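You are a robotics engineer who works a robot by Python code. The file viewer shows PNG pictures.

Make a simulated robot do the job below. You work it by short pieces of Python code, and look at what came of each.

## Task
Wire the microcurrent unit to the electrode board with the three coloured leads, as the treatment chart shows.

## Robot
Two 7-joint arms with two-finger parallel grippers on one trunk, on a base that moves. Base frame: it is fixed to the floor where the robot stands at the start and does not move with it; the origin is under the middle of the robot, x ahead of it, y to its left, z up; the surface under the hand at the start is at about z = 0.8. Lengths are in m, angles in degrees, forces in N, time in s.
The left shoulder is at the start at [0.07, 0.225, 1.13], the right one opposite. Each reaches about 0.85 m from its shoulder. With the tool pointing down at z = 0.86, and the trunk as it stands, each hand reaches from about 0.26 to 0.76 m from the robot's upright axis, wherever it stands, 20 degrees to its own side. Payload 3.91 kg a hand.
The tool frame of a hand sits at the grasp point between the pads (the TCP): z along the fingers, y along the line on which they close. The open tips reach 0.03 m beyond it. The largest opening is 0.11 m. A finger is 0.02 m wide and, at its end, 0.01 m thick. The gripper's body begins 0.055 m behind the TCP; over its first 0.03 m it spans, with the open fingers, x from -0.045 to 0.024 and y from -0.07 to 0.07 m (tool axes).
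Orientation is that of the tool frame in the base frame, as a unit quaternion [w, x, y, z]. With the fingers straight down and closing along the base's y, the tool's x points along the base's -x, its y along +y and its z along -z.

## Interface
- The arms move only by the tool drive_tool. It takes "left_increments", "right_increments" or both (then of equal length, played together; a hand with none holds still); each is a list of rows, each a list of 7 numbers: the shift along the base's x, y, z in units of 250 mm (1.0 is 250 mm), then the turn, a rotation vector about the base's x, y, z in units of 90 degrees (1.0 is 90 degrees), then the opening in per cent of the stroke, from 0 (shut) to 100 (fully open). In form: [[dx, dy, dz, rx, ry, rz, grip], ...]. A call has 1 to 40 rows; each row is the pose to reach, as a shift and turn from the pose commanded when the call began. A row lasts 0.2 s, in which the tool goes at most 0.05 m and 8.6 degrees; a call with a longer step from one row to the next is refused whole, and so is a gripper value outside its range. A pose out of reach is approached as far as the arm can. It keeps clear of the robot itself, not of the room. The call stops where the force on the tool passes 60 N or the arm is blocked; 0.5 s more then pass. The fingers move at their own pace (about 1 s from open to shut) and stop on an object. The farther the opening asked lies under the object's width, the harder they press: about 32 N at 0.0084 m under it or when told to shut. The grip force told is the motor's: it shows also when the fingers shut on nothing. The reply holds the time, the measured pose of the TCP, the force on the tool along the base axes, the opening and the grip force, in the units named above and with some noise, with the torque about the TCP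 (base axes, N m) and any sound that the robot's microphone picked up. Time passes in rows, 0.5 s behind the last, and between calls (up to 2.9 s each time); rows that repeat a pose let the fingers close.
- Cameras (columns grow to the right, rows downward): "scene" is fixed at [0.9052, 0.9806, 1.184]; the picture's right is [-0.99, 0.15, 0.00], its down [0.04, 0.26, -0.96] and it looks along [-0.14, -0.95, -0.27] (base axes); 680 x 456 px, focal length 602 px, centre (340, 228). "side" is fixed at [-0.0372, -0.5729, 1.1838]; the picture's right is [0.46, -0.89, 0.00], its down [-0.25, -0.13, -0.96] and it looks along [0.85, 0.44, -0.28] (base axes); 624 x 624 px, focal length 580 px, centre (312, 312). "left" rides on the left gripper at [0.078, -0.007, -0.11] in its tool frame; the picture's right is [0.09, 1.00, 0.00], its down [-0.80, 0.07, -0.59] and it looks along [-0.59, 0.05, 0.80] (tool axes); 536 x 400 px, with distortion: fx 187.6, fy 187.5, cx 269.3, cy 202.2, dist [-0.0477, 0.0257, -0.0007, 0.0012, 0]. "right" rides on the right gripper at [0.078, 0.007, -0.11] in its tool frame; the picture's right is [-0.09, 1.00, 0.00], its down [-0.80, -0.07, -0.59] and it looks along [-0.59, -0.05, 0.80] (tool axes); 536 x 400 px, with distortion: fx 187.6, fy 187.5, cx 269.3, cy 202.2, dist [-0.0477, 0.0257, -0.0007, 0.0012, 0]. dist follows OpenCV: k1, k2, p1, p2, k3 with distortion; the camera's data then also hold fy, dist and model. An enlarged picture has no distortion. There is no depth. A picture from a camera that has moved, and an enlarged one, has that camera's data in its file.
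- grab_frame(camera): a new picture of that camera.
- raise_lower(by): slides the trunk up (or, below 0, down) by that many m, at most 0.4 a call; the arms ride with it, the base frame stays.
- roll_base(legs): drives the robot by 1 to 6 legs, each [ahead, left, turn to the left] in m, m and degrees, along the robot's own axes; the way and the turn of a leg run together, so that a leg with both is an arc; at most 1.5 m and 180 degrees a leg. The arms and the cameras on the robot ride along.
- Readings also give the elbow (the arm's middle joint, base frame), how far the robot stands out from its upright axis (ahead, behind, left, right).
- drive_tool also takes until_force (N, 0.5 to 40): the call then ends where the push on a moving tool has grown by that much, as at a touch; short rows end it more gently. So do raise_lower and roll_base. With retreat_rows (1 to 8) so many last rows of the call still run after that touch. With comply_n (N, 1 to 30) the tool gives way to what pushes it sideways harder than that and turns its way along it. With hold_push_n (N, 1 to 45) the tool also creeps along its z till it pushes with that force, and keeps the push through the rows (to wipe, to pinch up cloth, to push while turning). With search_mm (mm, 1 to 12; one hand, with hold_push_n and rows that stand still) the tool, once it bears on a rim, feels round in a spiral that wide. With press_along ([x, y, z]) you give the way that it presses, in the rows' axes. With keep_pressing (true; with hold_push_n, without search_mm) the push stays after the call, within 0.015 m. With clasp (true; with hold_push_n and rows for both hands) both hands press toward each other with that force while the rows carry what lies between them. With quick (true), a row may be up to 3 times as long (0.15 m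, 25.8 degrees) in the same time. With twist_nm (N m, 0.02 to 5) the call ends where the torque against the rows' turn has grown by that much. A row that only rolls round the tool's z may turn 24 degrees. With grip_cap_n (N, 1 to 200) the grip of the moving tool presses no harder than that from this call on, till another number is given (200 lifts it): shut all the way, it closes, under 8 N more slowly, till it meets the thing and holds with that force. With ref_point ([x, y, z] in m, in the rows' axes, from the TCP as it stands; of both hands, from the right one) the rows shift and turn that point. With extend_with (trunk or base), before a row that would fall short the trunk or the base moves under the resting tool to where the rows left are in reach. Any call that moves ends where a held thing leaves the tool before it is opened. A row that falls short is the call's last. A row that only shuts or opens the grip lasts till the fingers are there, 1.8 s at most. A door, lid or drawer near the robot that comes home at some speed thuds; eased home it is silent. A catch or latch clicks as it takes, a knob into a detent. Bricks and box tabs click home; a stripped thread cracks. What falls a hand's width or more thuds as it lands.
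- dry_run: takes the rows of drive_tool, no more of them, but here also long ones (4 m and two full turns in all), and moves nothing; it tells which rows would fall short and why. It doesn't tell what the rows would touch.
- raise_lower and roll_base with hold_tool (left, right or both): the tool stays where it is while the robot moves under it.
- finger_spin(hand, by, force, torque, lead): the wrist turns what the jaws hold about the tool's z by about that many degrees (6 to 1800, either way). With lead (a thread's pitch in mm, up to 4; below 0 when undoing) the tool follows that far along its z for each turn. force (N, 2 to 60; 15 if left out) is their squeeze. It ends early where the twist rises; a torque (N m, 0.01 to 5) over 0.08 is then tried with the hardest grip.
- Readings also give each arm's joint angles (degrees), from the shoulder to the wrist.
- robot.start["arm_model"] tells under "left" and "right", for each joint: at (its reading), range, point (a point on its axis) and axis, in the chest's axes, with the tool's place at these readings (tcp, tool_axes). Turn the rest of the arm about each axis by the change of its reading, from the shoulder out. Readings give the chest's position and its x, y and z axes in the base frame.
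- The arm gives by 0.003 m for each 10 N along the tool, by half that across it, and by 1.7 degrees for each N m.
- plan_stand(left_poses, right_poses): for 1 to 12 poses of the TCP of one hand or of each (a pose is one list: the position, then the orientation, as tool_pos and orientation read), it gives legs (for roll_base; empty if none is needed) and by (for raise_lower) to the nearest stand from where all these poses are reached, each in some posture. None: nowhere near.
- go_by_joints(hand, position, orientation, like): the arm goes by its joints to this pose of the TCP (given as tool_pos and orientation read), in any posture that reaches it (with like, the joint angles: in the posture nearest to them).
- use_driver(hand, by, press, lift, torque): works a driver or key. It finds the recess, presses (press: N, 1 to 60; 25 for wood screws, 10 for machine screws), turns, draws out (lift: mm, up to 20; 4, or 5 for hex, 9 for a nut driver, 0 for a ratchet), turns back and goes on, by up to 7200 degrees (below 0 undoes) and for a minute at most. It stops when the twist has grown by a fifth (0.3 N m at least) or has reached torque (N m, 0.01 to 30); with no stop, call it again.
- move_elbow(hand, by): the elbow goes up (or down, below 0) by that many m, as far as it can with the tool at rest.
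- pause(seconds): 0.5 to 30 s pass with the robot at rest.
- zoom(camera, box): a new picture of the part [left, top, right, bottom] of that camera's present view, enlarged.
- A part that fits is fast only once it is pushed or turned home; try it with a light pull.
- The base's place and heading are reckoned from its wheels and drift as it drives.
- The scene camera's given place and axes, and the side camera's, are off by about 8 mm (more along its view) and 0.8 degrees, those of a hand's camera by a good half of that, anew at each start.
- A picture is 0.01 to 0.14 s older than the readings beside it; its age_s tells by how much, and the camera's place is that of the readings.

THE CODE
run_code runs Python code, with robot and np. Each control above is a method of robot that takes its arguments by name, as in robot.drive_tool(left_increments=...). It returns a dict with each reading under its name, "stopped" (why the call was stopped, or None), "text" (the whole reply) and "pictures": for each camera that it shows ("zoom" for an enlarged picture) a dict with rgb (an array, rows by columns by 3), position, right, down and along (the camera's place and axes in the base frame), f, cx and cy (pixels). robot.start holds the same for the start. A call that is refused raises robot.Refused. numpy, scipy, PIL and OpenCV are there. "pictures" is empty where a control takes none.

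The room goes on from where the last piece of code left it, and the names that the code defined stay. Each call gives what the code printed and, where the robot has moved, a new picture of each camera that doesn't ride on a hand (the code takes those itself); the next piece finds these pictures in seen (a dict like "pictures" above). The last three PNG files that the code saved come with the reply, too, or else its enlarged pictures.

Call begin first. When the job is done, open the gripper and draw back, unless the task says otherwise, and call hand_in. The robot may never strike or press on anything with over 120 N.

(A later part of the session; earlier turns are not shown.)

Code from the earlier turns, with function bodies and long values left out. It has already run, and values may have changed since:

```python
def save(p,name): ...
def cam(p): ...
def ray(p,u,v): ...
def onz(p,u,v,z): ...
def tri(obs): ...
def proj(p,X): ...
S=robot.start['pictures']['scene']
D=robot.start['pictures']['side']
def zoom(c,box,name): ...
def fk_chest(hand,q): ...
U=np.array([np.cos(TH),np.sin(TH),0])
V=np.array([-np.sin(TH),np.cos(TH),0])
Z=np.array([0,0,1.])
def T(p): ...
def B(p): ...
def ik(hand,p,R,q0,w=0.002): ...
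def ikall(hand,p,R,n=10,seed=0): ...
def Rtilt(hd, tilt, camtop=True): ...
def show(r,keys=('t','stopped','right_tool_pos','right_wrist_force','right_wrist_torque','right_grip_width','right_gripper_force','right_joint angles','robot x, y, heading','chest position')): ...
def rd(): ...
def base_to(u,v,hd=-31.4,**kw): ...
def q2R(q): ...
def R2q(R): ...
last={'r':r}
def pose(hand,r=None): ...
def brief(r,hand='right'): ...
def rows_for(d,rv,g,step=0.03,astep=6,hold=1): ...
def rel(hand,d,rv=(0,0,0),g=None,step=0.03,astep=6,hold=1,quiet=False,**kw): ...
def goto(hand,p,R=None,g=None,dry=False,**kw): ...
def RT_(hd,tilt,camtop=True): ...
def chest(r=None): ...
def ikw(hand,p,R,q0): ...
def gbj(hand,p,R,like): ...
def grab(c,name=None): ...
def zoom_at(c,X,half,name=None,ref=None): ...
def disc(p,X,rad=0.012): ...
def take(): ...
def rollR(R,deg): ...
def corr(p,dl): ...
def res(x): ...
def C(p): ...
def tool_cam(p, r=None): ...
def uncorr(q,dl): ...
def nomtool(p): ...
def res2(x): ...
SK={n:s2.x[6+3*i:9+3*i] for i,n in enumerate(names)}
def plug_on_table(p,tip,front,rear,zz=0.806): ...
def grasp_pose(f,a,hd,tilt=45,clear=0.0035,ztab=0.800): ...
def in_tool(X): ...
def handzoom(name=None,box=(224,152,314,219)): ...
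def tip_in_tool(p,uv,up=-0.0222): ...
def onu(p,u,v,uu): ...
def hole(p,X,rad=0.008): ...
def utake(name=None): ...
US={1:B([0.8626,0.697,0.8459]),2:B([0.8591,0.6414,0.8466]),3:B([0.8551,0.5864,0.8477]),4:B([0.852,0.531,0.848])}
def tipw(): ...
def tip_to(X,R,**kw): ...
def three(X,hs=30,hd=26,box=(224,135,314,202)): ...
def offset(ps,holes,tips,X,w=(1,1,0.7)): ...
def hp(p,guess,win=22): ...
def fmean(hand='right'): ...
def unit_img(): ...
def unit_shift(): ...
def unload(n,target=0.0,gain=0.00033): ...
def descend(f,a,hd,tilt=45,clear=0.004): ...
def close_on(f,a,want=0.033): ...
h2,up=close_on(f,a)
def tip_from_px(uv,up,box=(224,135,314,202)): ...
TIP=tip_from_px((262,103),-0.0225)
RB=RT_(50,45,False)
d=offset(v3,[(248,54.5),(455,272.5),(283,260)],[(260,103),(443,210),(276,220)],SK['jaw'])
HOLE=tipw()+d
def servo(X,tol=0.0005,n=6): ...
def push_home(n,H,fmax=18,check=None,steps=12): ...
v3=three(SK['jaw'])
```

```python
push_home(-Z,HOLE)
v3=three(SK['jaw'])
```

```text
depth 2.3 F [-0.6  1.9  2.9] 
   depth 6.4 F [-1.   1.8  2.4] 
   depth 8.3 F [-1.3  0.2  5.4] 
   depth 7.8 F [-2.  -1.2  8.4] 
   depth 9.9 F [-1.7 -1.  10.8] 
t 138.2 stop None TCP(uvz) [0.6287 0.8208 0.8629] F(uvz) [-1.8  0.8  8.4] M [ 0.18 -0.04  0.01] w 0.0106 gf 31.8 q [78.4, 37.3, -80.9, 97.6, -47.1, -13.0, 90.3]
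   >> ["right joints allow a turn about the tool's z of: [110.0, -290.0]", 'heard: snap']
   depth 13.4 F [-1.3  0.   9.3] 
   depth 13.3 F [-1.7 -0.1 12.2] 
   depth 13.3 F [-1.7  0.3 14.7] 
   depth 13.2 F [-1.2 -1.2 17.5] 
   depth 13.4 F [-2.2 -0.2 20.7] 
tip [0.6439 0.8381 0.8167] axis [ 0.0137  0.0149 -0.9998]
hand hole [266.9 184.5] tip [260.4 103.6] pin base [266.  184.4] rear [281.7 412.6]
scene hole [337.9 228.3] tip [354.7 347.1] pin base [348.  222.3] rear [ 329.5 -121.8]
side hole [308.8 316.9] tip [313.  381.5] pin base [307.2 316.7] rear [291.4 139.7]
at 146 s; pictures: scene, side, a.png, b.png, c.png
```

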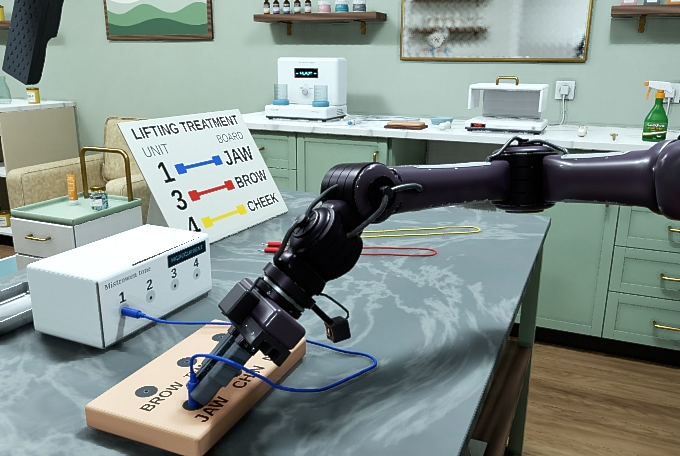

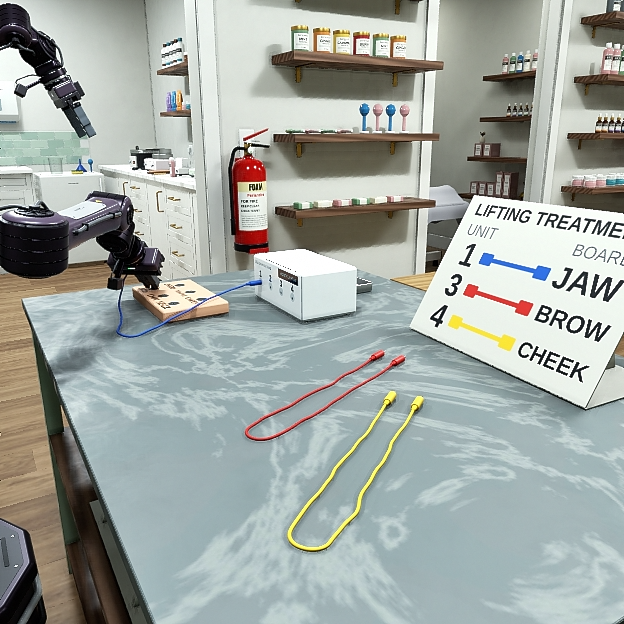

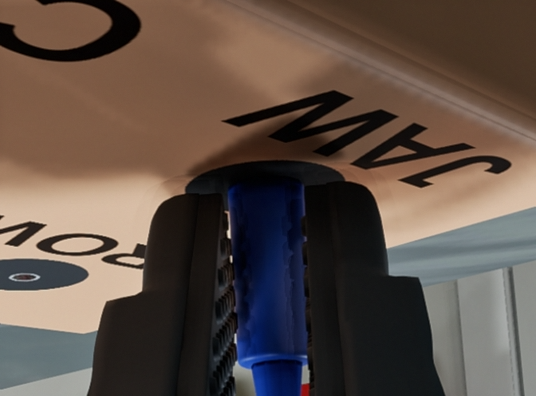

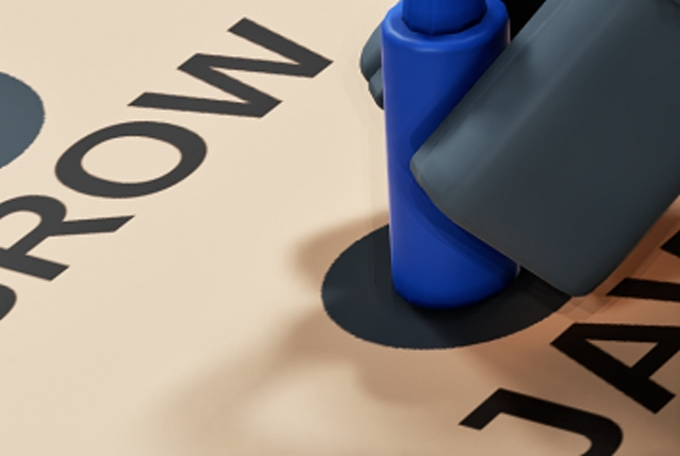

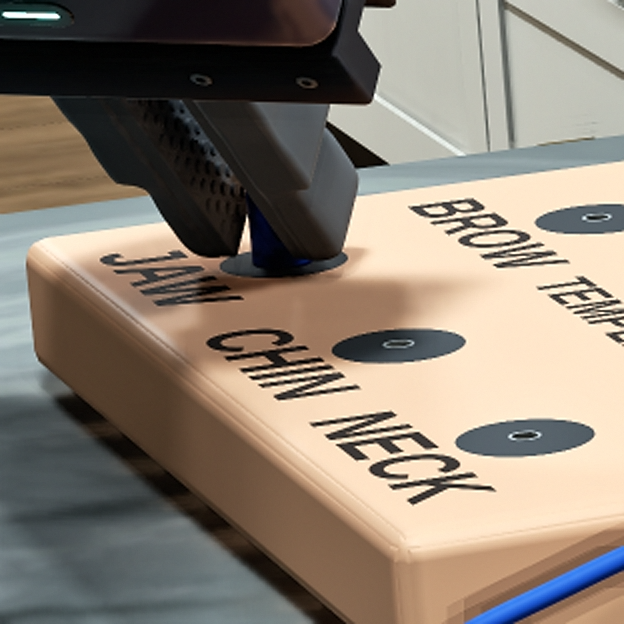

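```python
def unload(n,target=0.0,gain=0.00033,tol=1.5):
    for i in range(5):
        F=fmean();e=F@n-target
        print('   F',np.round(T(F),1),'tip',T(tipw()))
        if abs(e)<tol: break
        rel('right',n*e*gain+(F-n*(F@n))*0.0001,step=0.001,hold=1,quiet=True)
unload(-Z,target=-2.5,gain=0.0005)
rel('right',[0,0,0],g=25,hold=1)
P,R=pose('right');h=R[:,2]*[1,1,0];h/=np.linalg.norm(h)
rel('right',-0.035*h+[0,0,0.018],step=0.006,hold=0)
rel('right',-0.04*h+[0,0,0.04],step=0.012)
zs=robot.zoom(camera='scene',box=[80,250,400,456])['pictures']['zoom'];save(zs,'a.png')
pr=grab('right','b.png')
```

```text
F [-2.2 -1.2 19.4] tip [0.644  0.8381 0.8167]
   F [-0.3  2.   8.3] tip [0.644  0.838  0.8167]
   F [2.4 2.4 2.3] tip [0.644  0.8378 0.8166]
t 151.8 stop None TCP(uvz) [0.6297 0.8194 0.8629] F(uvz) [0.5 0.8 0.8] M [0.01 0.01 0.02] w 0.0277 gf 0.1 q [78.3, 37.3, -80.4, 97.6, -47.7, -13.0, 90.4]
   >> ["right joints allow a turn about the tool's z of: [110.0, -290.0]"]
t 153.7 stop None TCP(uvz) [0.6037 0.7935 0.8793] F(uvz) [ 0.1 -0.3 -0.1] M [-0.03  0.03  0.02] w 0.0277 gf 0.1 q [78.8, 43.8, -78.4, 105.6, -50.6, -12.9, 92.8]
   >> ["right joints allow a turn about the tool's z of: [90.0, -290.0]"]
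t 155.1 stop None TCP(uvz) [0.5798 0.7621 0.9198] F(uvz) [-1.3 -0.1 -0.9] M [ 0.    0.   -0.01] w 0.0277 gf 0.0 q [81.4, 50.9, -74.3, 113.3, -56.0, -9.4, 97.0]
   >> ["right joints allow a turn about the tool's z of: [80.0, -280.0]"]
at 155 s; pictures: scene, side, a.png, b.png
```

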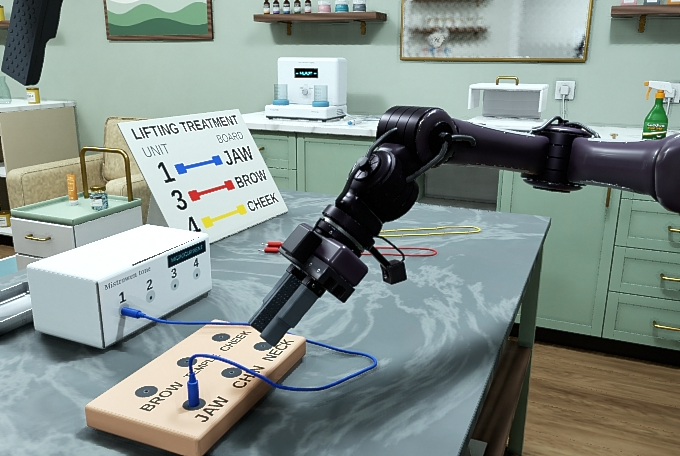

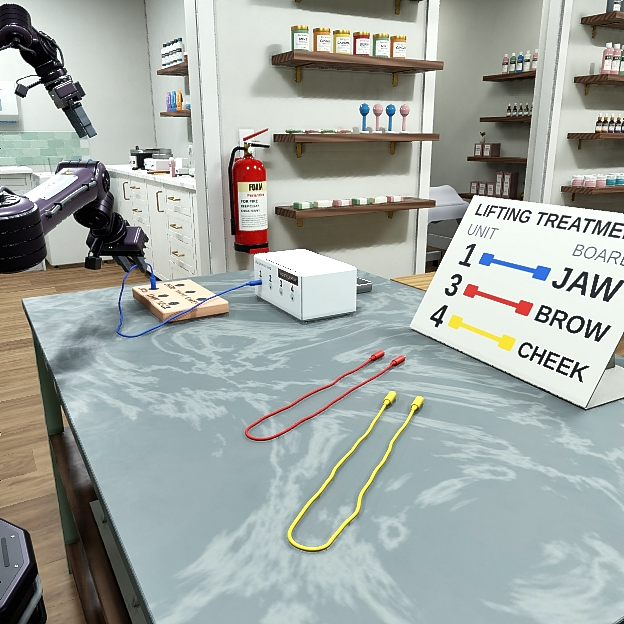

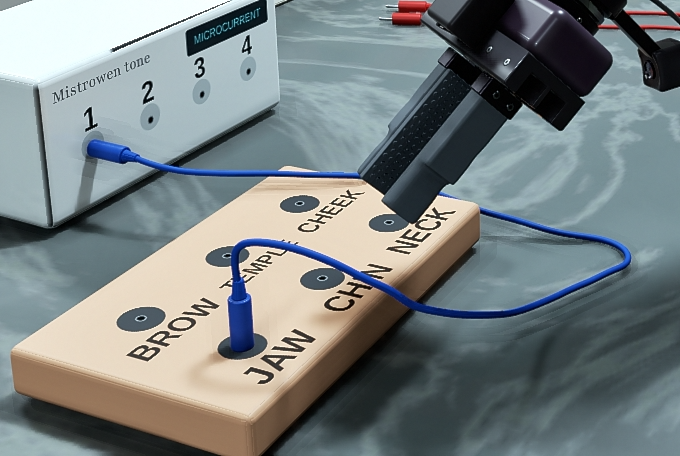

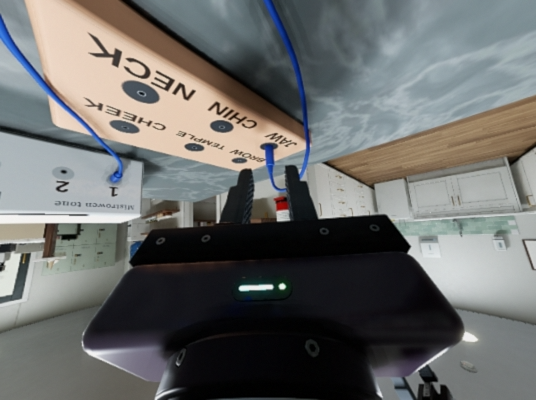

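```python
goto('right',B([0.60,0.68,1.0]),RT_(45,45,False))
goto('right',B([0.62,0.64,1.0]),rollR(RT_(35,45),90),astep=8)
goto('right',B([0.68,0.62,0.98]),RT_(22,45),astep=8,g=30)
r=base_to(0.05,0.42);last['r']=r;brief(r)
qn=r['right_joint angles']
for p_ in ([0.85,0.245,0.828],[0.865,0.21,0.828]): print(ikw('right',B(p_),RT_(22,45),qn))
pr=grab('right','a.png')
```

```text
t 156.7 stop None TCP(uvz) [0.5997 0.6786 1.0001] F(uvz) [0.7 0.6 0.1] M [-0.03 -0.02  0.01] w 0.0277 gf 0.0 q [89.5, 59.0, -68.7, 109.4, -64.8, 2.2, 97.3]
   >> ["right joints allow a turn about the tool's z of: [80.0, -280.0]"]
t 159.5 stop None TCP(uvz) [0.6203 0.6419 0.9988] F(uvz) [-0.2  0.3 -0.4] M [0.04 0.01 0.03] w 0.0277 gf 0.0 q [97.7, 61.9, -78.7, 108.5, -61.6, -0.9, 14.0]
   >> ["right joints allow a turn about the tool's z of: [160.0, -190.0]"]
t 162.1 stop None TCP(uvz) [0.6805 0.6197 0.9807] F(uvz) [-0.4 -0.8 -0.3] M [ 0.02  0.   -0.02] w 0.0327 gf 0.0 q [104.3, 55.2, -91.9, 98.4, -56.6, -7.0, -69.1]
   >> ["right joints allow a turn about the tool's z of: [250.0, -110.0]"]
base [0.0477 0.4177 0.    ] -32.4 None
t 165.7 stop None TCP(uvz) [0.6875 0.2062 0.9797] F(uvz) [-0.9 -0.3  0. ] M [-0.01 -0.01 -0.03] w 0.0327 gf 0.0 q [104.2, 55.3, -91.9, 98.4, -56.5, -7.0, -68.9]
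(array([ 81.4,  19.9, -84.4,  38.7, -40.5,  -1.8, -98.3]), np.float64(0.0))
(array([ 84.5,  16.8, -94.9,  28.3, -37.5,   9.9, -95.4]), np.float64(0.0))
at 166 s; pictures: scene, side, a.png
```

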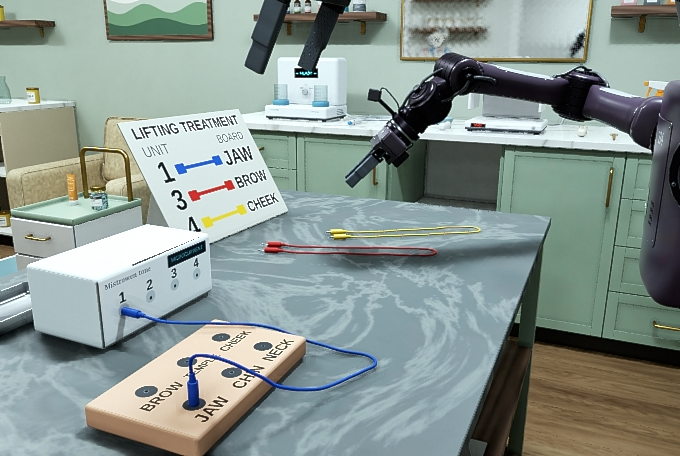

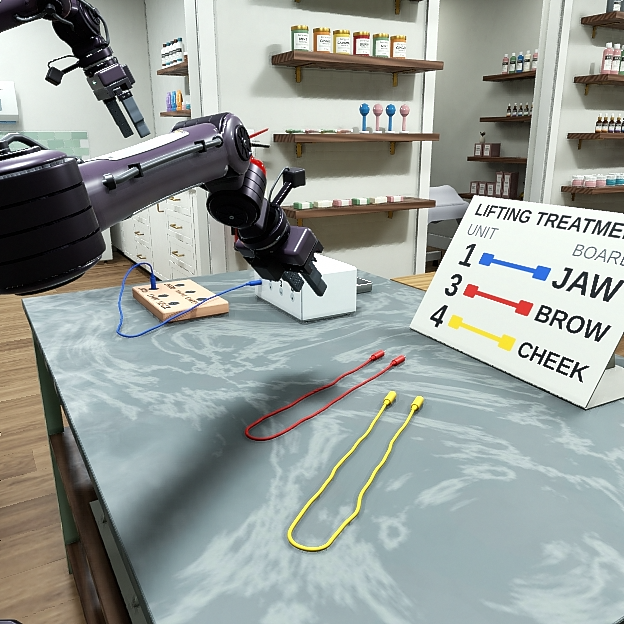

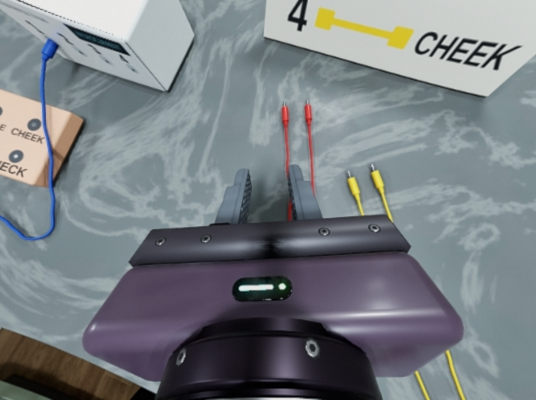

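```python
for uv in [(285,102),(285,108),(286,127),(308,101),(308,107),(308,124)]: print(T(onz(C(pr),*uv,0.806)))
f,a,hd=plug_on_table(C(pr),(284.7,101.5),(285,107.5),(286,124))
pg,Rg=grasp_pose(f,a,hd)
goto('right',pg+[0,0,0.045],Rg)
ref=grab('right')
zb1=C(zoom_at('right',f-0.01*a,45,'a.png',C(ref)))
```

```text
[0.8921 0.2527 0.806 ]
[0.8802 0.2491 0.806 ]
[0.8439 0.2362 0.806 ]
[0.9052 0.2121 0.806 ]
[0.8933 0.2088 0.806 ]
[0.8603 0.1996 0.806 ]
tip [0.893  0.2536 0.806 ] front [0.8812 0.2494 0.806 ] rear [0.8496 0.2379 0.806 ] hd 19.8 len 0.012506684047677394 0.03358871322888651
t 167.7 stop None TCP(uvz) [0.851  0.239  0.8742] F(uvz) [ 0.1 -0.  -0.1] M [-0.01  0.    0.03] w 0.0327 gf 0.1 q [91.0, 23.4, -97.5, 47.1, -39.9, 1.7, -84.0]
   >> ["right joints allow a turn about the tool's z of: [360.0, -120.0]"]
at 168 s; pictures: scene, side, a.png
```

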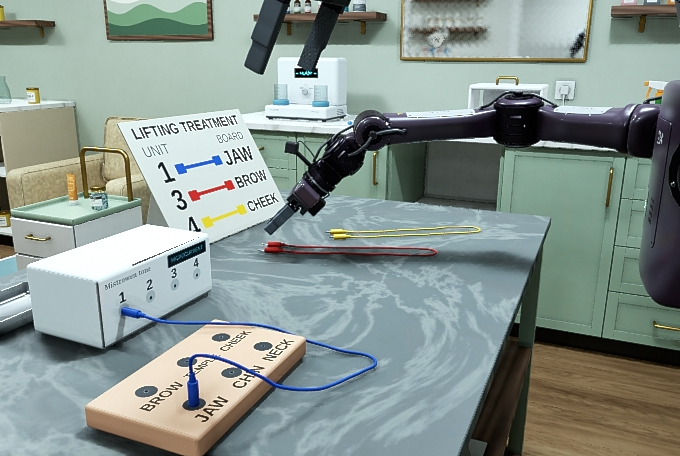

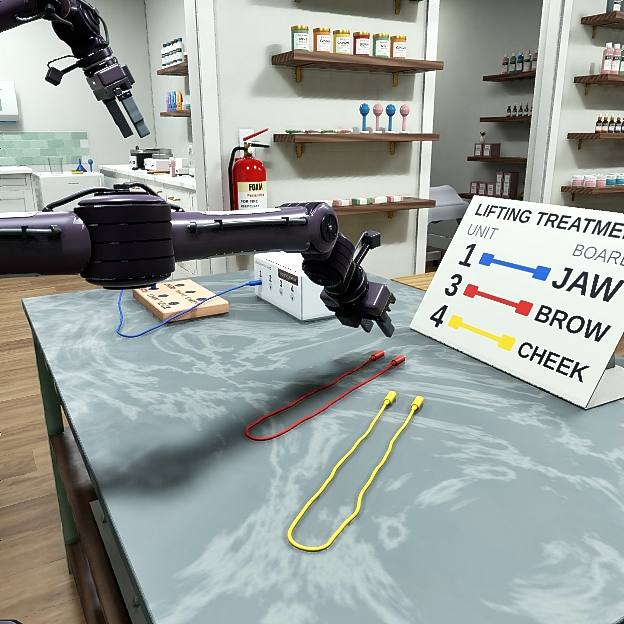

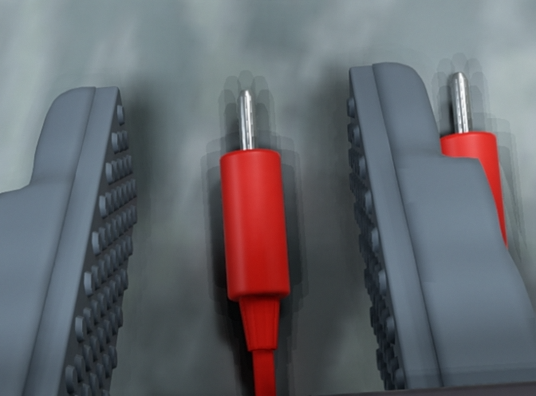

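```python
f,a,hd=plug_on_table(zb1,(245.5,90),(250,156),(258.5,295))
zb2=descend(f,a,hd)
```

```text
tip [0.8923 0.2559 0.806 ] front [0.8795 0.2513 0.806 ] rear [0.8533 0.242  0.806 ] hd 19.6 len 0.013593546209564317 0.02777268548456265
aim [0.8491 0.2405 0.8283]
t 168.7 stop None TCP(uvz) [0.8493 0.241  0.8355] F(uvz) [0.1 0.3 0.1] M [ 0.02  0.   -0.02] w 0.0327 gf 0.0 q [87.1, 23.1, -98.1, 46.8, -36.2, 0.3, -84.2]
   >> ["right joints allow a turn about the tool's z of: [360.0, -120.0]"]
t 170.6 stop stopped in row 7 (right hand): the force on the tool changed by as much as was asked; the commanded pose now lies on the row's line, as far along as the tool got TCP(uvz) [0.849  0.2406 0.8289] F(uvz) [-0.3 -0.9  0.4] M [-0.03 -0.02  0.02] w 0.0322 gf 0.1 q [86.5, 22.5, -98.3, 45.6, -35.6, 0.6, -84.5]
   >> ["right joints allow a turn about the tool's z of: [360.0, -120.0]", "stopped in row 7 (right hand): the force on the tool changed by as much as was asked; the commanded pose now lies on the row's line, as far along as the tool got"]
at 171 s; pictures: scene, side, a.png
```

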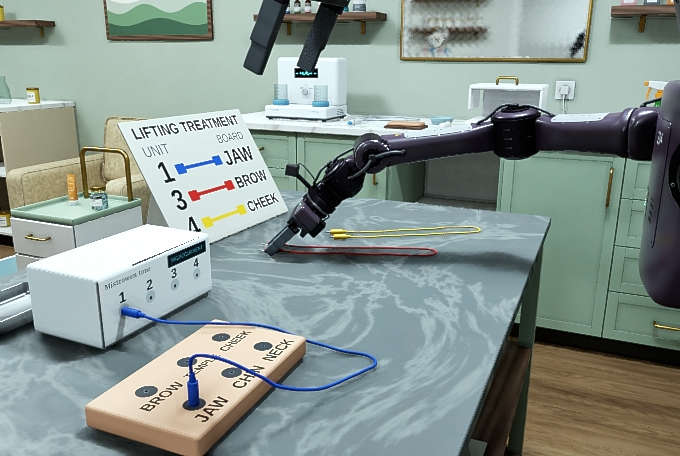

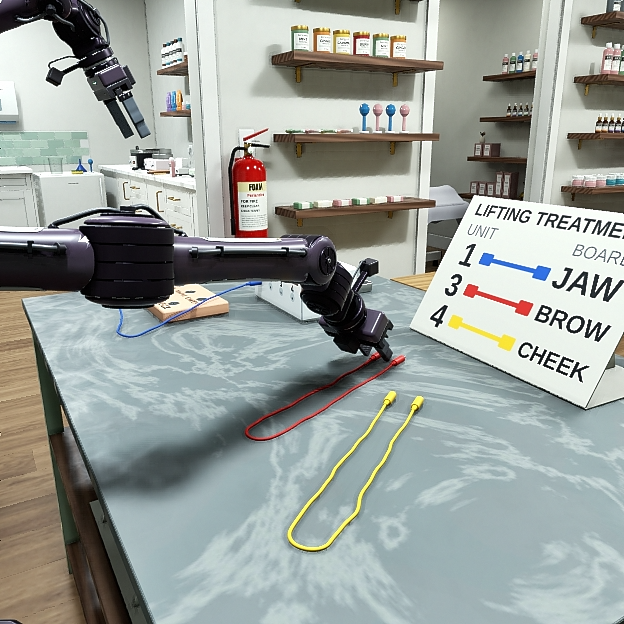

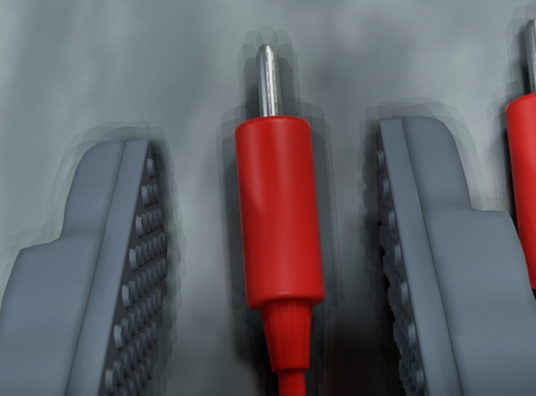

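```python
f,a,hd=plug_on_table(zb2,(265,45),(273,124),(286,298))
h2,up=close_on(f,a);print(up)
goto('right',B([0.76,0.29,0.89]),RT_(-4,45),step=0.02)
r=base_to(0.045,0.715,hd=-32);last['r']=r;brief(r)
pr=grab('right','c.png')
```

```text
tip [0.8919 0.2558 0.806 ] front [0.8797 0.2511 0.806 ] rear [0.8536 0.2418 0.806 ] hd 20.1 len 0.013078955288125835 0.027685256520320715
front in tool [0.0066 0.0002 0.0392] along 0.032376622095924026 axis [ 0.7049 -0.0103  0.7093]
t 171.6 stop None TCP(uvz) [0.8479 0.2405 0.8286] F(uvz) [-0.1 -0.1  0.1] M [ 0.    0.01 -0.02] w 0.0327 gf 0.2 q [86.6, 23.2, -98.2, 46.5, -35.6, 0.4, -84.4]
   >> ["right joints allow a turn about the tool's z of: [360.0, -120.0]"]
t 173.9 stop None TCP(uvz) [0.8478 0.2388 0.8291] F(uvz) [0.3 0.7 0.2] M [ 0.02 -0.03 -0.02] w 0.0099 gf 32.0 q [86.6, 23.0, -98.2, 46.3, -35.8, 0.5, -84.4]
   >> ["right joints allow a turn about the tool's z of: [360.0, -120.0]"]
t 175.3 stop None TCP(uvz) [0.8486 0.2382 0.8792] F(uvz) [ 0.   1.3 -0.1] M [ 0.    0.01 -0.04] w 0.0099 gf 31.9 q [91.4, 24.3, -96.9, 48.7, -41.0, 0.7, -83.4]
   >> ["right joints allow a turn about the tool's z of: [360.0, -120.0]"]
-0.0230999999999999
t 177.0 stop None TCP(uvz) [0.7608 0.2914 0.8892] F(uvz) [-0.9 -0.5  0.6] M [-0.03 -0.02  0.02] w 0.0099 gf 32.1 q [91.7, 26.6, -91.0, 76.4, -59.1, -33.5, -46.3]
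   >> ["right joints allow a turn about the tool's z of: [360.0, -160.0]"]
base [0.0473 0.7162 0.    ] -32.2 None
t 180.1 stop None TCP(uvz) [0.7556 0.5876 0.8909] F(uvz) [-0.8  0.4 -0.1] M [-0.03 -0.05  0.  ] w 0.0099 gf 32.0 q [91.7, 26.6, -91.0, 76.5, -59.0, -33.5, -46.3]
at 180 s; pictures: scene, side, a.png, b.png, c.png
```

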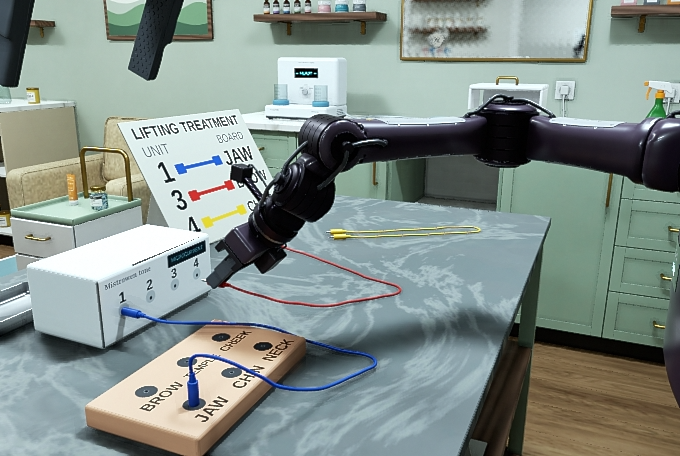

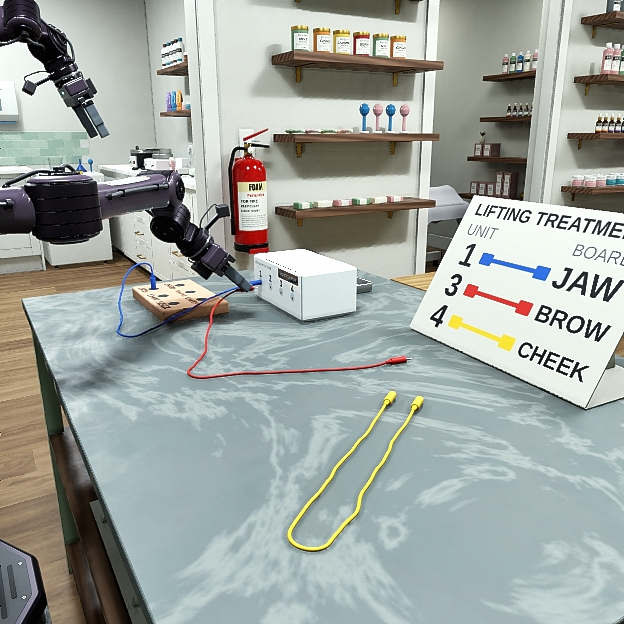

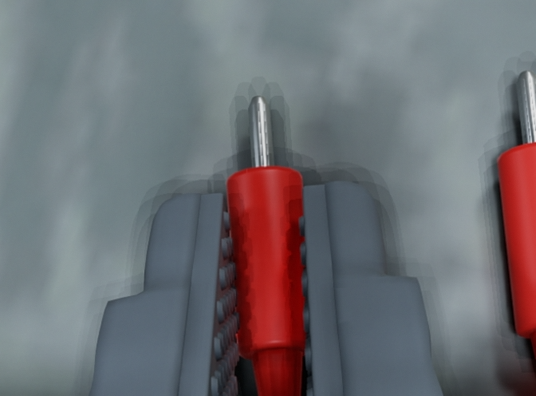

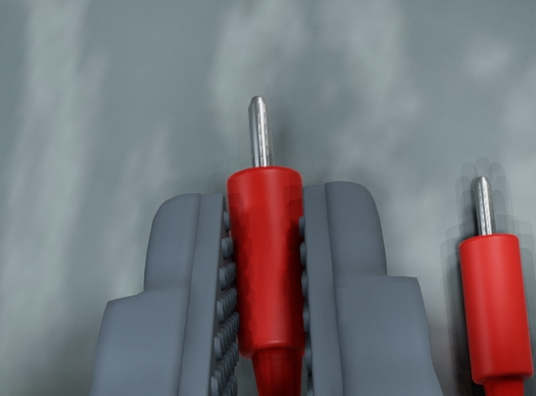

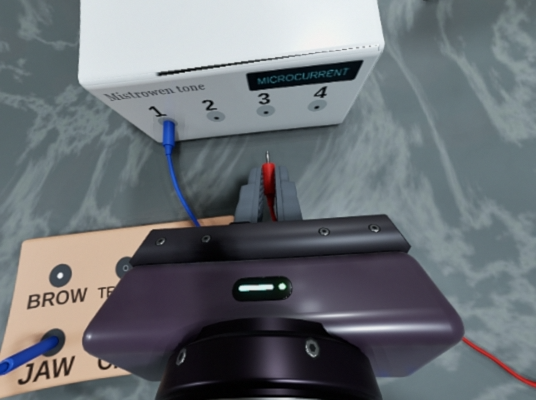

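```python
TIP=tip_from_px((257.5,96),-0.0232);print(TIP)
ref=C(grab('right'));p=C(zoom_at('right',US[3],70,'a.png',ref))
ZU=0.8478
cur={}
for k in (2,3,4):
    g=proj(p,US[k]);c=hp(p,g,win=18);cur[k]=onz(p,*c,ZU);print(k,g,c,T(cur[k]),T(US[k]))
dd=cur[2]-cur[4];HU=np.degrees(np.arctan2(-dd@U,dd@V));print(HU)
```

```text
[0.0166 0.0005 0.0494]
2 [ 88.2817 219.7731] [103.8333 212.6667] [0.8597 0.6361 0.8478] [0.8591 0.6414 0.8466]
3 [269.8314 199.7796] [285.75   193.6875] [0.8564 0.5814 0.8478] [0.8555 0.5863 0.8475]
4 [456.2814 179.3665] [473.1364 174.6818] [0.8529 0.5264 0.8478] [0.8521 0.5315 0.848 ]
-3.556977235747898
at 180 s; pictures: a.png
```

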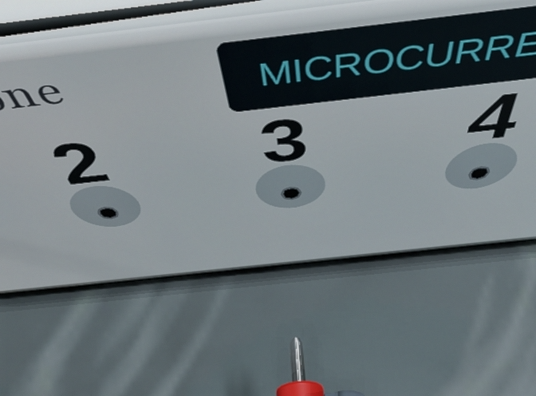

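```python
for k,g in {2:(108,212),3:(291,193),4:(479,173)}.items():
    c=hp(p,g,win=18);cur[k]=onz(p,*c,ZU);print(k,c,T(cur[k]))
dd=cur[2]-cur[4];HU=np.degrees(np.arctan2(-dd@U,dd@V));print(HU)
NU=B([np.cos(np.radians(HU)),np.sin(np.radians(HU)),0]);RU=RT_(HU,45)
X=cur[3]
tip_to(X-0.02*NU,RU,step=0.015)
tip_to(X-0.007*NU,RU,step=0.005,hold=2)
v3=three(X)
```

```text
2 [108.2708 213.0417] [0.8594 0.6348 0.8478]
3 [291.2172 193.4293] [0.8562 0.5798 0.8478]
4 [479.2308 173.3365] [0.853  0.5246 0.8478]
-3.2966702464577193
t 181.0 stop None TCP(uvz) [0.7904 0.5842 0.8714] F(uvz) [ 0.  -0.2 -0.3] M [0.02 0.01 0.  ] w 0.0099 gf 32.2 q [90.1, 22.6, -92.8, 65.9, -52.8, -29.8, -53.3]
   >> ["right joints allow a turn about the tool's z of: [360.0, -150.0]"]
t 182.0 stop None TCP(uvz) [0.8022 0.5821 0.8695] F(uvz) [ 0.5  1.  -0.5] M [-0.01  0.01 -0.01] w 0.0099 gf 32.0 q [89.9, 20.9, -92.8, 61.9, -51.6, -28.1, -55.1]
   >> ["right joints allow a turn about the tool's z of: [360.0, -150.0]"]
tip [0.8487 0.579  0.8462] axis [ 0.9983 -0.0586 -0.0021]
hand hole [248.8  46.2] tip [260.4  93.3] pin base [266.2 173.7] rear [282.3 400.9]
scene hole [340.5 229.9] tip [388.4 245.9] pin base [464.1 260.8] rear [673.3 301.9]
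side hole [309.9 316.6] tip [276.5 331.6] pin base [209.5 340.5] rear [ 25.  365.3]
at 182 s; pictures: scene, side, a.png, b.png, c.png
```

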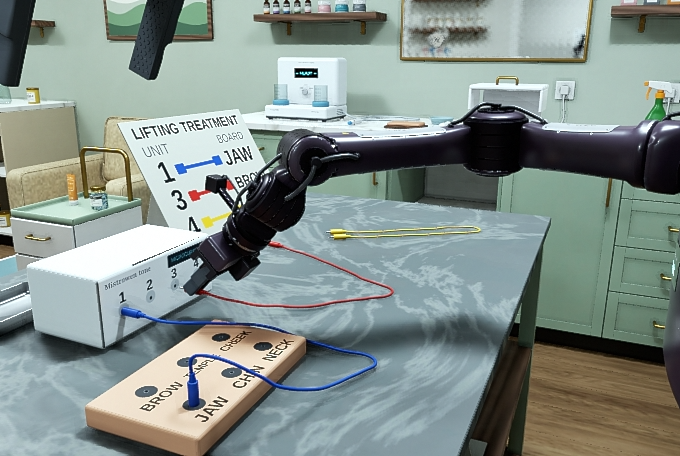

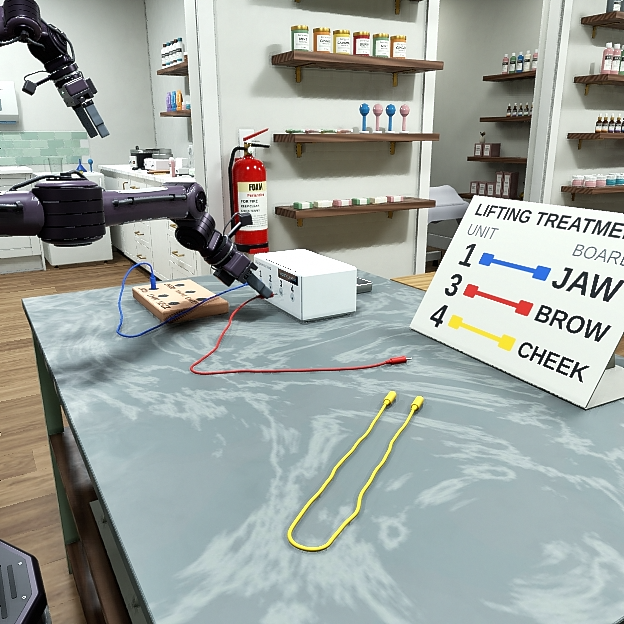

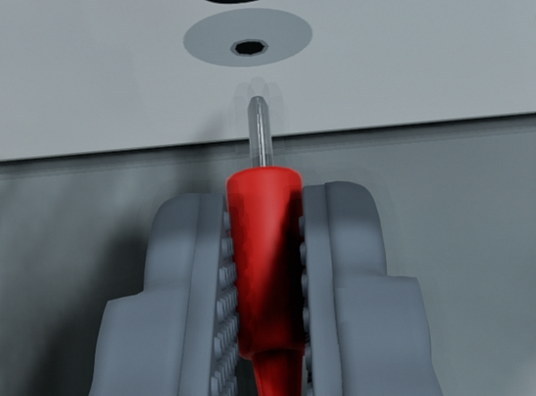

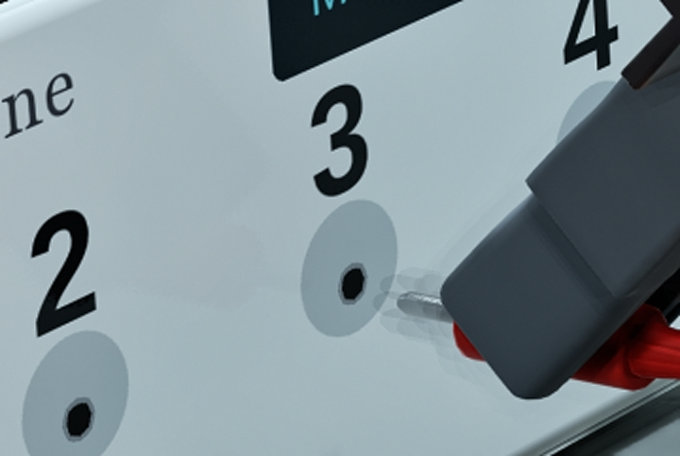

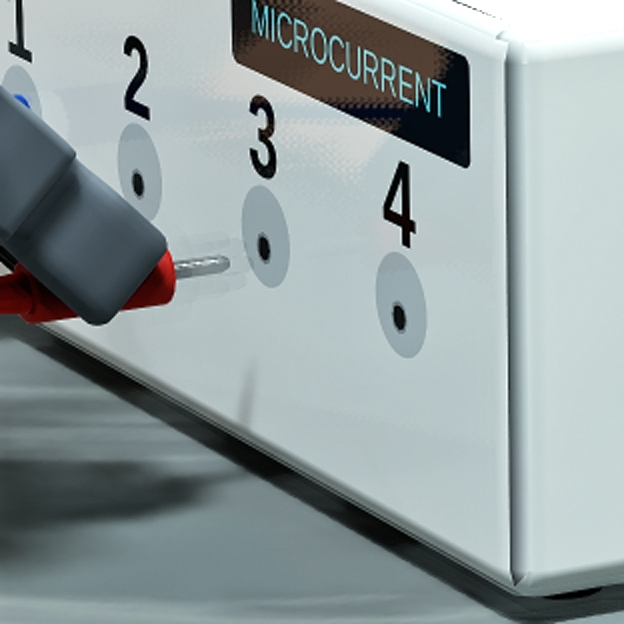

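```python
d=offset(v3,[(248.5,47),(353,284),(264,248)],[(257,96),(398,300),(230,263)],X)
HOLE=tipw()+d;print(T(HOLE))
def servo(Xt,n,tol=0.0006,it=7):
    for i in range(it):
        e=Xt-tipw();lat=e-n*(e@n);print('   err mm',np.round(T(e)*1000,1))
        if np.linalg.norm(lat)<tol and abs(e@n)<0.0012: break
        rel('right',e*(0.85 if np.linalg.norm(e)>0.002 else 0.5),step=0.004,hold=2,quiet=True)
servo(HOLE-0.002*NU,NU)
v3=three(X)
```

```text
hole - tip (uvz, mm) [7.5011 0.3043 1.5729] res [-0.    0.19 -0.12 -0.16  0.11  0.11]
[0.8562 0.5793 0.8478]
   err mm [5.5 0.4 1.6]
   err mm [-0.1  0.6 -0.8]
   err mm [ 1.3 -1.4  0.4]
   err mm [ 1.2  1.  -1.3]
   err mm [-0.9 -0.4  1.2]
   err mm [0.4 0.1 1.3]
   err mm [0.3 0.3 1.4]
tip [0.854  0.5795 0.8489] axis [ 0.9982 -0.0599 -0.0008]
hand hole [264.1  88.4] tip [267.1  98.1] pin base [272.8 179. ] rear [288.8 407.3]
scene hole [340.5 229.9] tip [354.  224.2] pin base [429.3 239.1] rear [637.5 280.3]
side hole [309.9 316.6] tip [300.2 313. ] pin base [233.3 322. ] rear [ 49.4 346.6]
at 187 s; pictures: scene, side, a.png, b.png, c.png
```

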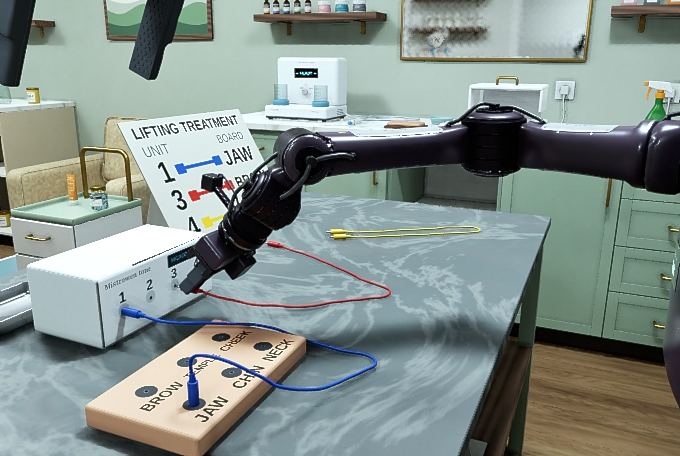

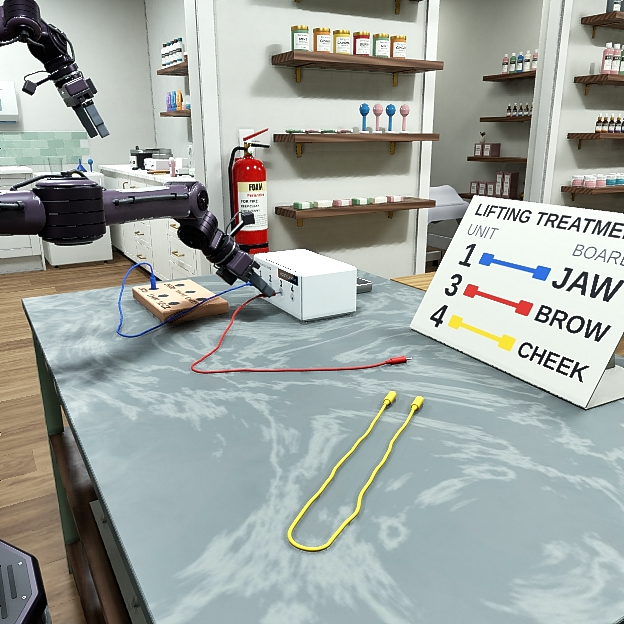

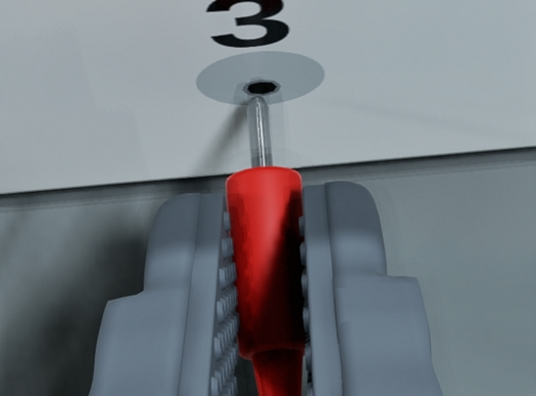

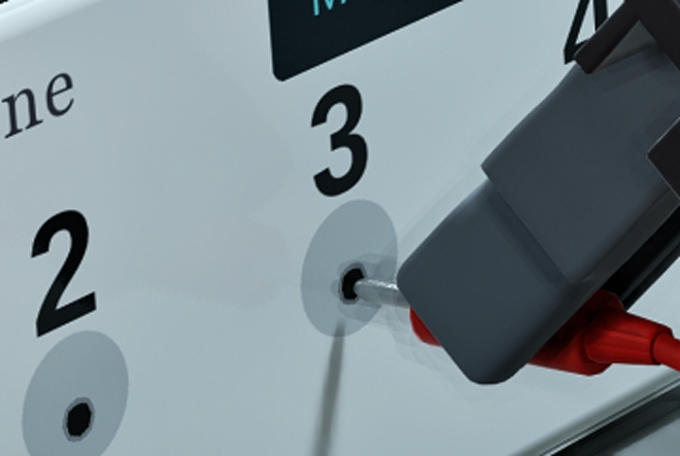

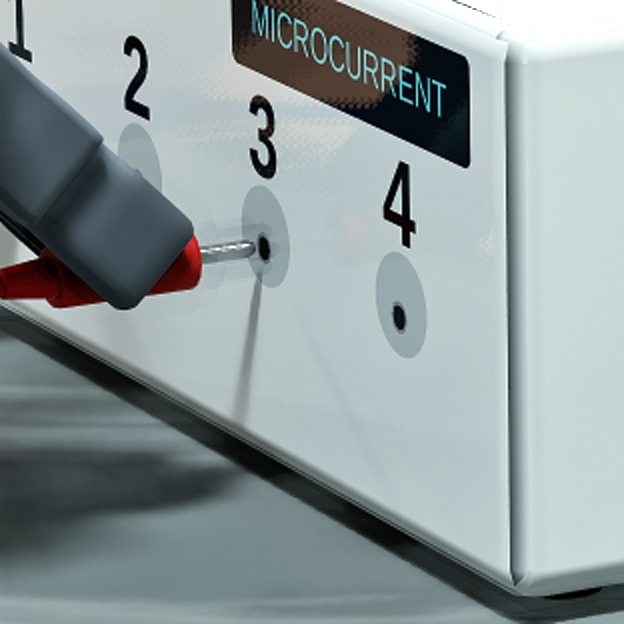

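```python
d=offset(v3,[(261,88),(353,284),(264,248)],[(257,96),(358,286),(256,247.5)],X)
HOLE=tipw()+d
rel('right',(d-NU*(d@NU))*0.7,hold=0,quiet=True)
r=rel('right',0.007*NU,step=0.001,hold=0,until_force=4)
dep=(tipw()-HOLE)@NU;print(dep)
if dep>0.0022: push_home(NU,HOLE,fmax=16.5,check=unit_shift)
v3=three(X)
```

```text
hole - tip (uvz, mm) [ 1.3535 -0.738  -0.1471] res [-0.07 -0.03  0.08 -0.    0.05  0.02]
t 189.5 stop None TCP(uvz) [0.8133 0.5821 0.8714] F(uvz) [-3.  -0.2 -0.4] M [ 0.    0.09 -0.02] w 0.0099 gf 32.1 q [90.0, 18.6, -92.9, 57.0, -50.9, -26.2, -57.2]
   >> ["right joints allow a turn about the tool's z of: [350.0, -150.0]"]
0.004378574231642124
   depth 4.4 F [-3.7 -0.1 -0.4] (-0.03, 0.02)
   depth 7.8 F [-2.9  0.9 -0.1] (-0.03, 0.01)
   depth 8.9 F [-7.3  0.4 -0.4] (-0.03, 0.02)
   depth 10.8 F [-12.   -0.7   1.1] (-0.03, 0.02)
t 196.8 stop None TCP(uvz) [0.8236 0.5795 0.8719] F(uvz) [-9.2  1.6 -0.1] M [-0.05  0.17  0.01] w 0.0099 gf 32.1 q [90.0, 16.5, -93.0, 52.5, -50.4, -24.5, -59.0]
   >> ["right joints allow a turn about the tool's z of: [340.0, -150.0]", 'heard: snap']
   depth 14.7 F [-8.1  0.4 -0.3] (-0.03, 0.01)
   depth 14.9 F [-10.7   0.2  -0.8] (-0.03, 0.02)
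   depth 15.0 F [-15.7   0.4   0. ] (-0.04, 0.01)
   depth 15.0 F [-22.4  -0.7   1.4] (-0.04, 0.01)
tip [0.8704 0.5785 0.8479] axis [ 0.9982 -0.057  -0.0182]
hand hole [264.8 184.2] tip [261.5  98.2] pin base [267.  178.8] rear [282.6 406.6]
scene hole [340.5 229.9] tip [264. 213.] pin base [338.3 226.1] rear [543.6 262.2]
side hole [309.9 316.6] tip [380.5 307.4] pin base [314.5 315.1] rear [132.9 336.2]
at 203 s; pictures: scene, side, a.png, b.png, c.png
```

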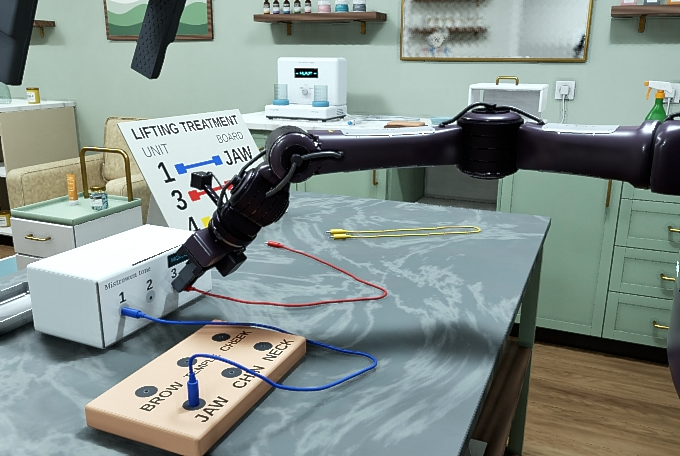

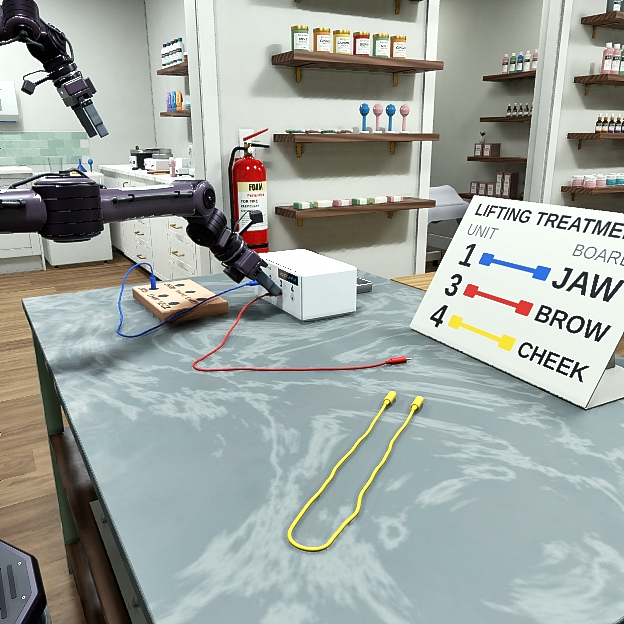

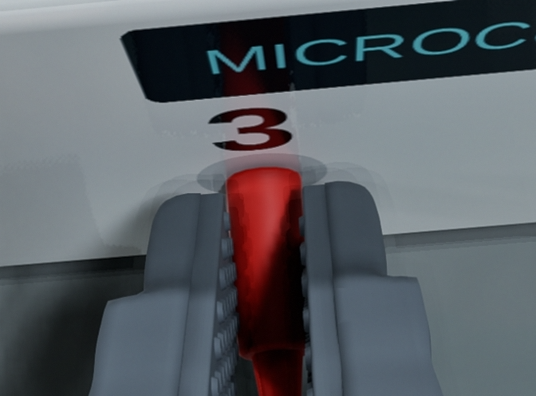

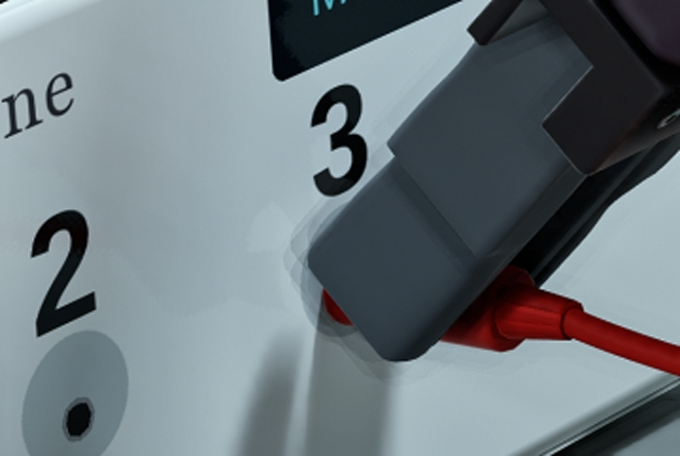

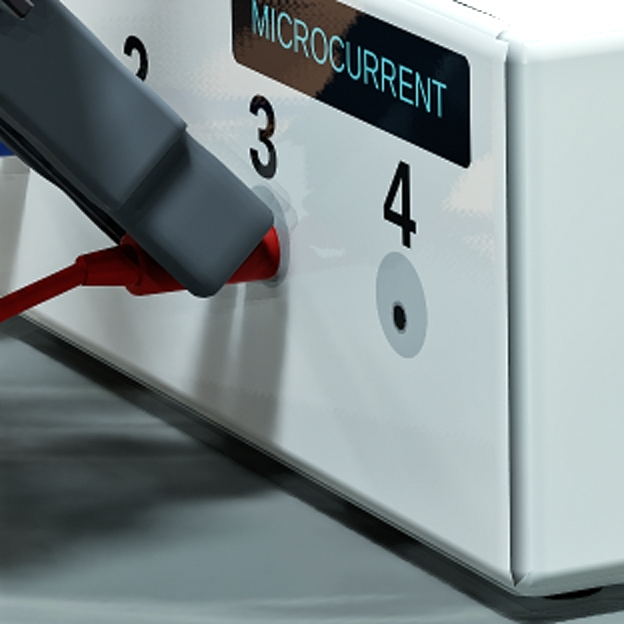

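```python
def release_unit():
    unload(NU,target=-3.0,gain=0.00033)
    rel('right',[0,0,0],g=27,hold=1)
    P,R=pose('right')
    rel('right',-0.02*R[:,2]+[0,0,0.01],step=0.008,hold=0,quiet=True)
    rel('right',-0.06*R[:,2]+[0,0,0.03],step=0.02)
release_unit()
zoom_at('scene',X,30,'a.png',S)
print(T(onz(D,411,358,0.806)),T(onz(D,390,362,0.806)))
r=base_to(0.05,0.44,hd=-32);last['r']=r;brief(r)
pr=grab('right','b.png')
```

```text
F [-22.    0.2   1.5] tip [0.8704 0.5785 0.8479]
   F [-5.2  0.3 -0.9] tip [0.8704 0.5785 0.8478]
   F [-3.9 -0.5  0. ] tip [0.8704 0.5785 0.8479]
t 208.3 stop None TCP(uvz) [0.8236 0.5817 0.8717] F(uvz) [0.5 1.6 0.4] M [-0.    0.02  0.  ] w 0.0289 gf 0.1 q [90.0, 16.7, -92.9, 53.0, -50.4, -24.9, -58.9]
   >> ["right joints allow a turn about the tool's z of: [340.0, -150.0]"]
t 211.0 stop None TCP(uvz) [0.7698 0.5838 0.9688] F(uvz) [-1.   0.2  0.7] M [ 0.02  0.01 -0.02] w 0.0289 gf 0.1 q [98.0, 24.1, -86.0, 70.4, -66.9, -28.4, -48.2]
   >> ["right joints allow a turn about the tool's z of: [360.0, -160.0]"]
[0.9274 0.2366 0.806 ] [0.8826 0.2408 0.806 ]
base [0.049 0.435 0.   ] -32.5 None
t 213.9 stop None TCP(uvz) [0.7723 0.2972 0.9685] F(uvz) [0.3 0.3 0.3] M [ 0.01 -0.01  0.  ] w 0.0289 gf 0.1 q [98.0, 24.1, -86.1, 70.4, -66.9, -28.4, -48.2]
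at 214 s; pictures: scene, side, a.png, b.png
```

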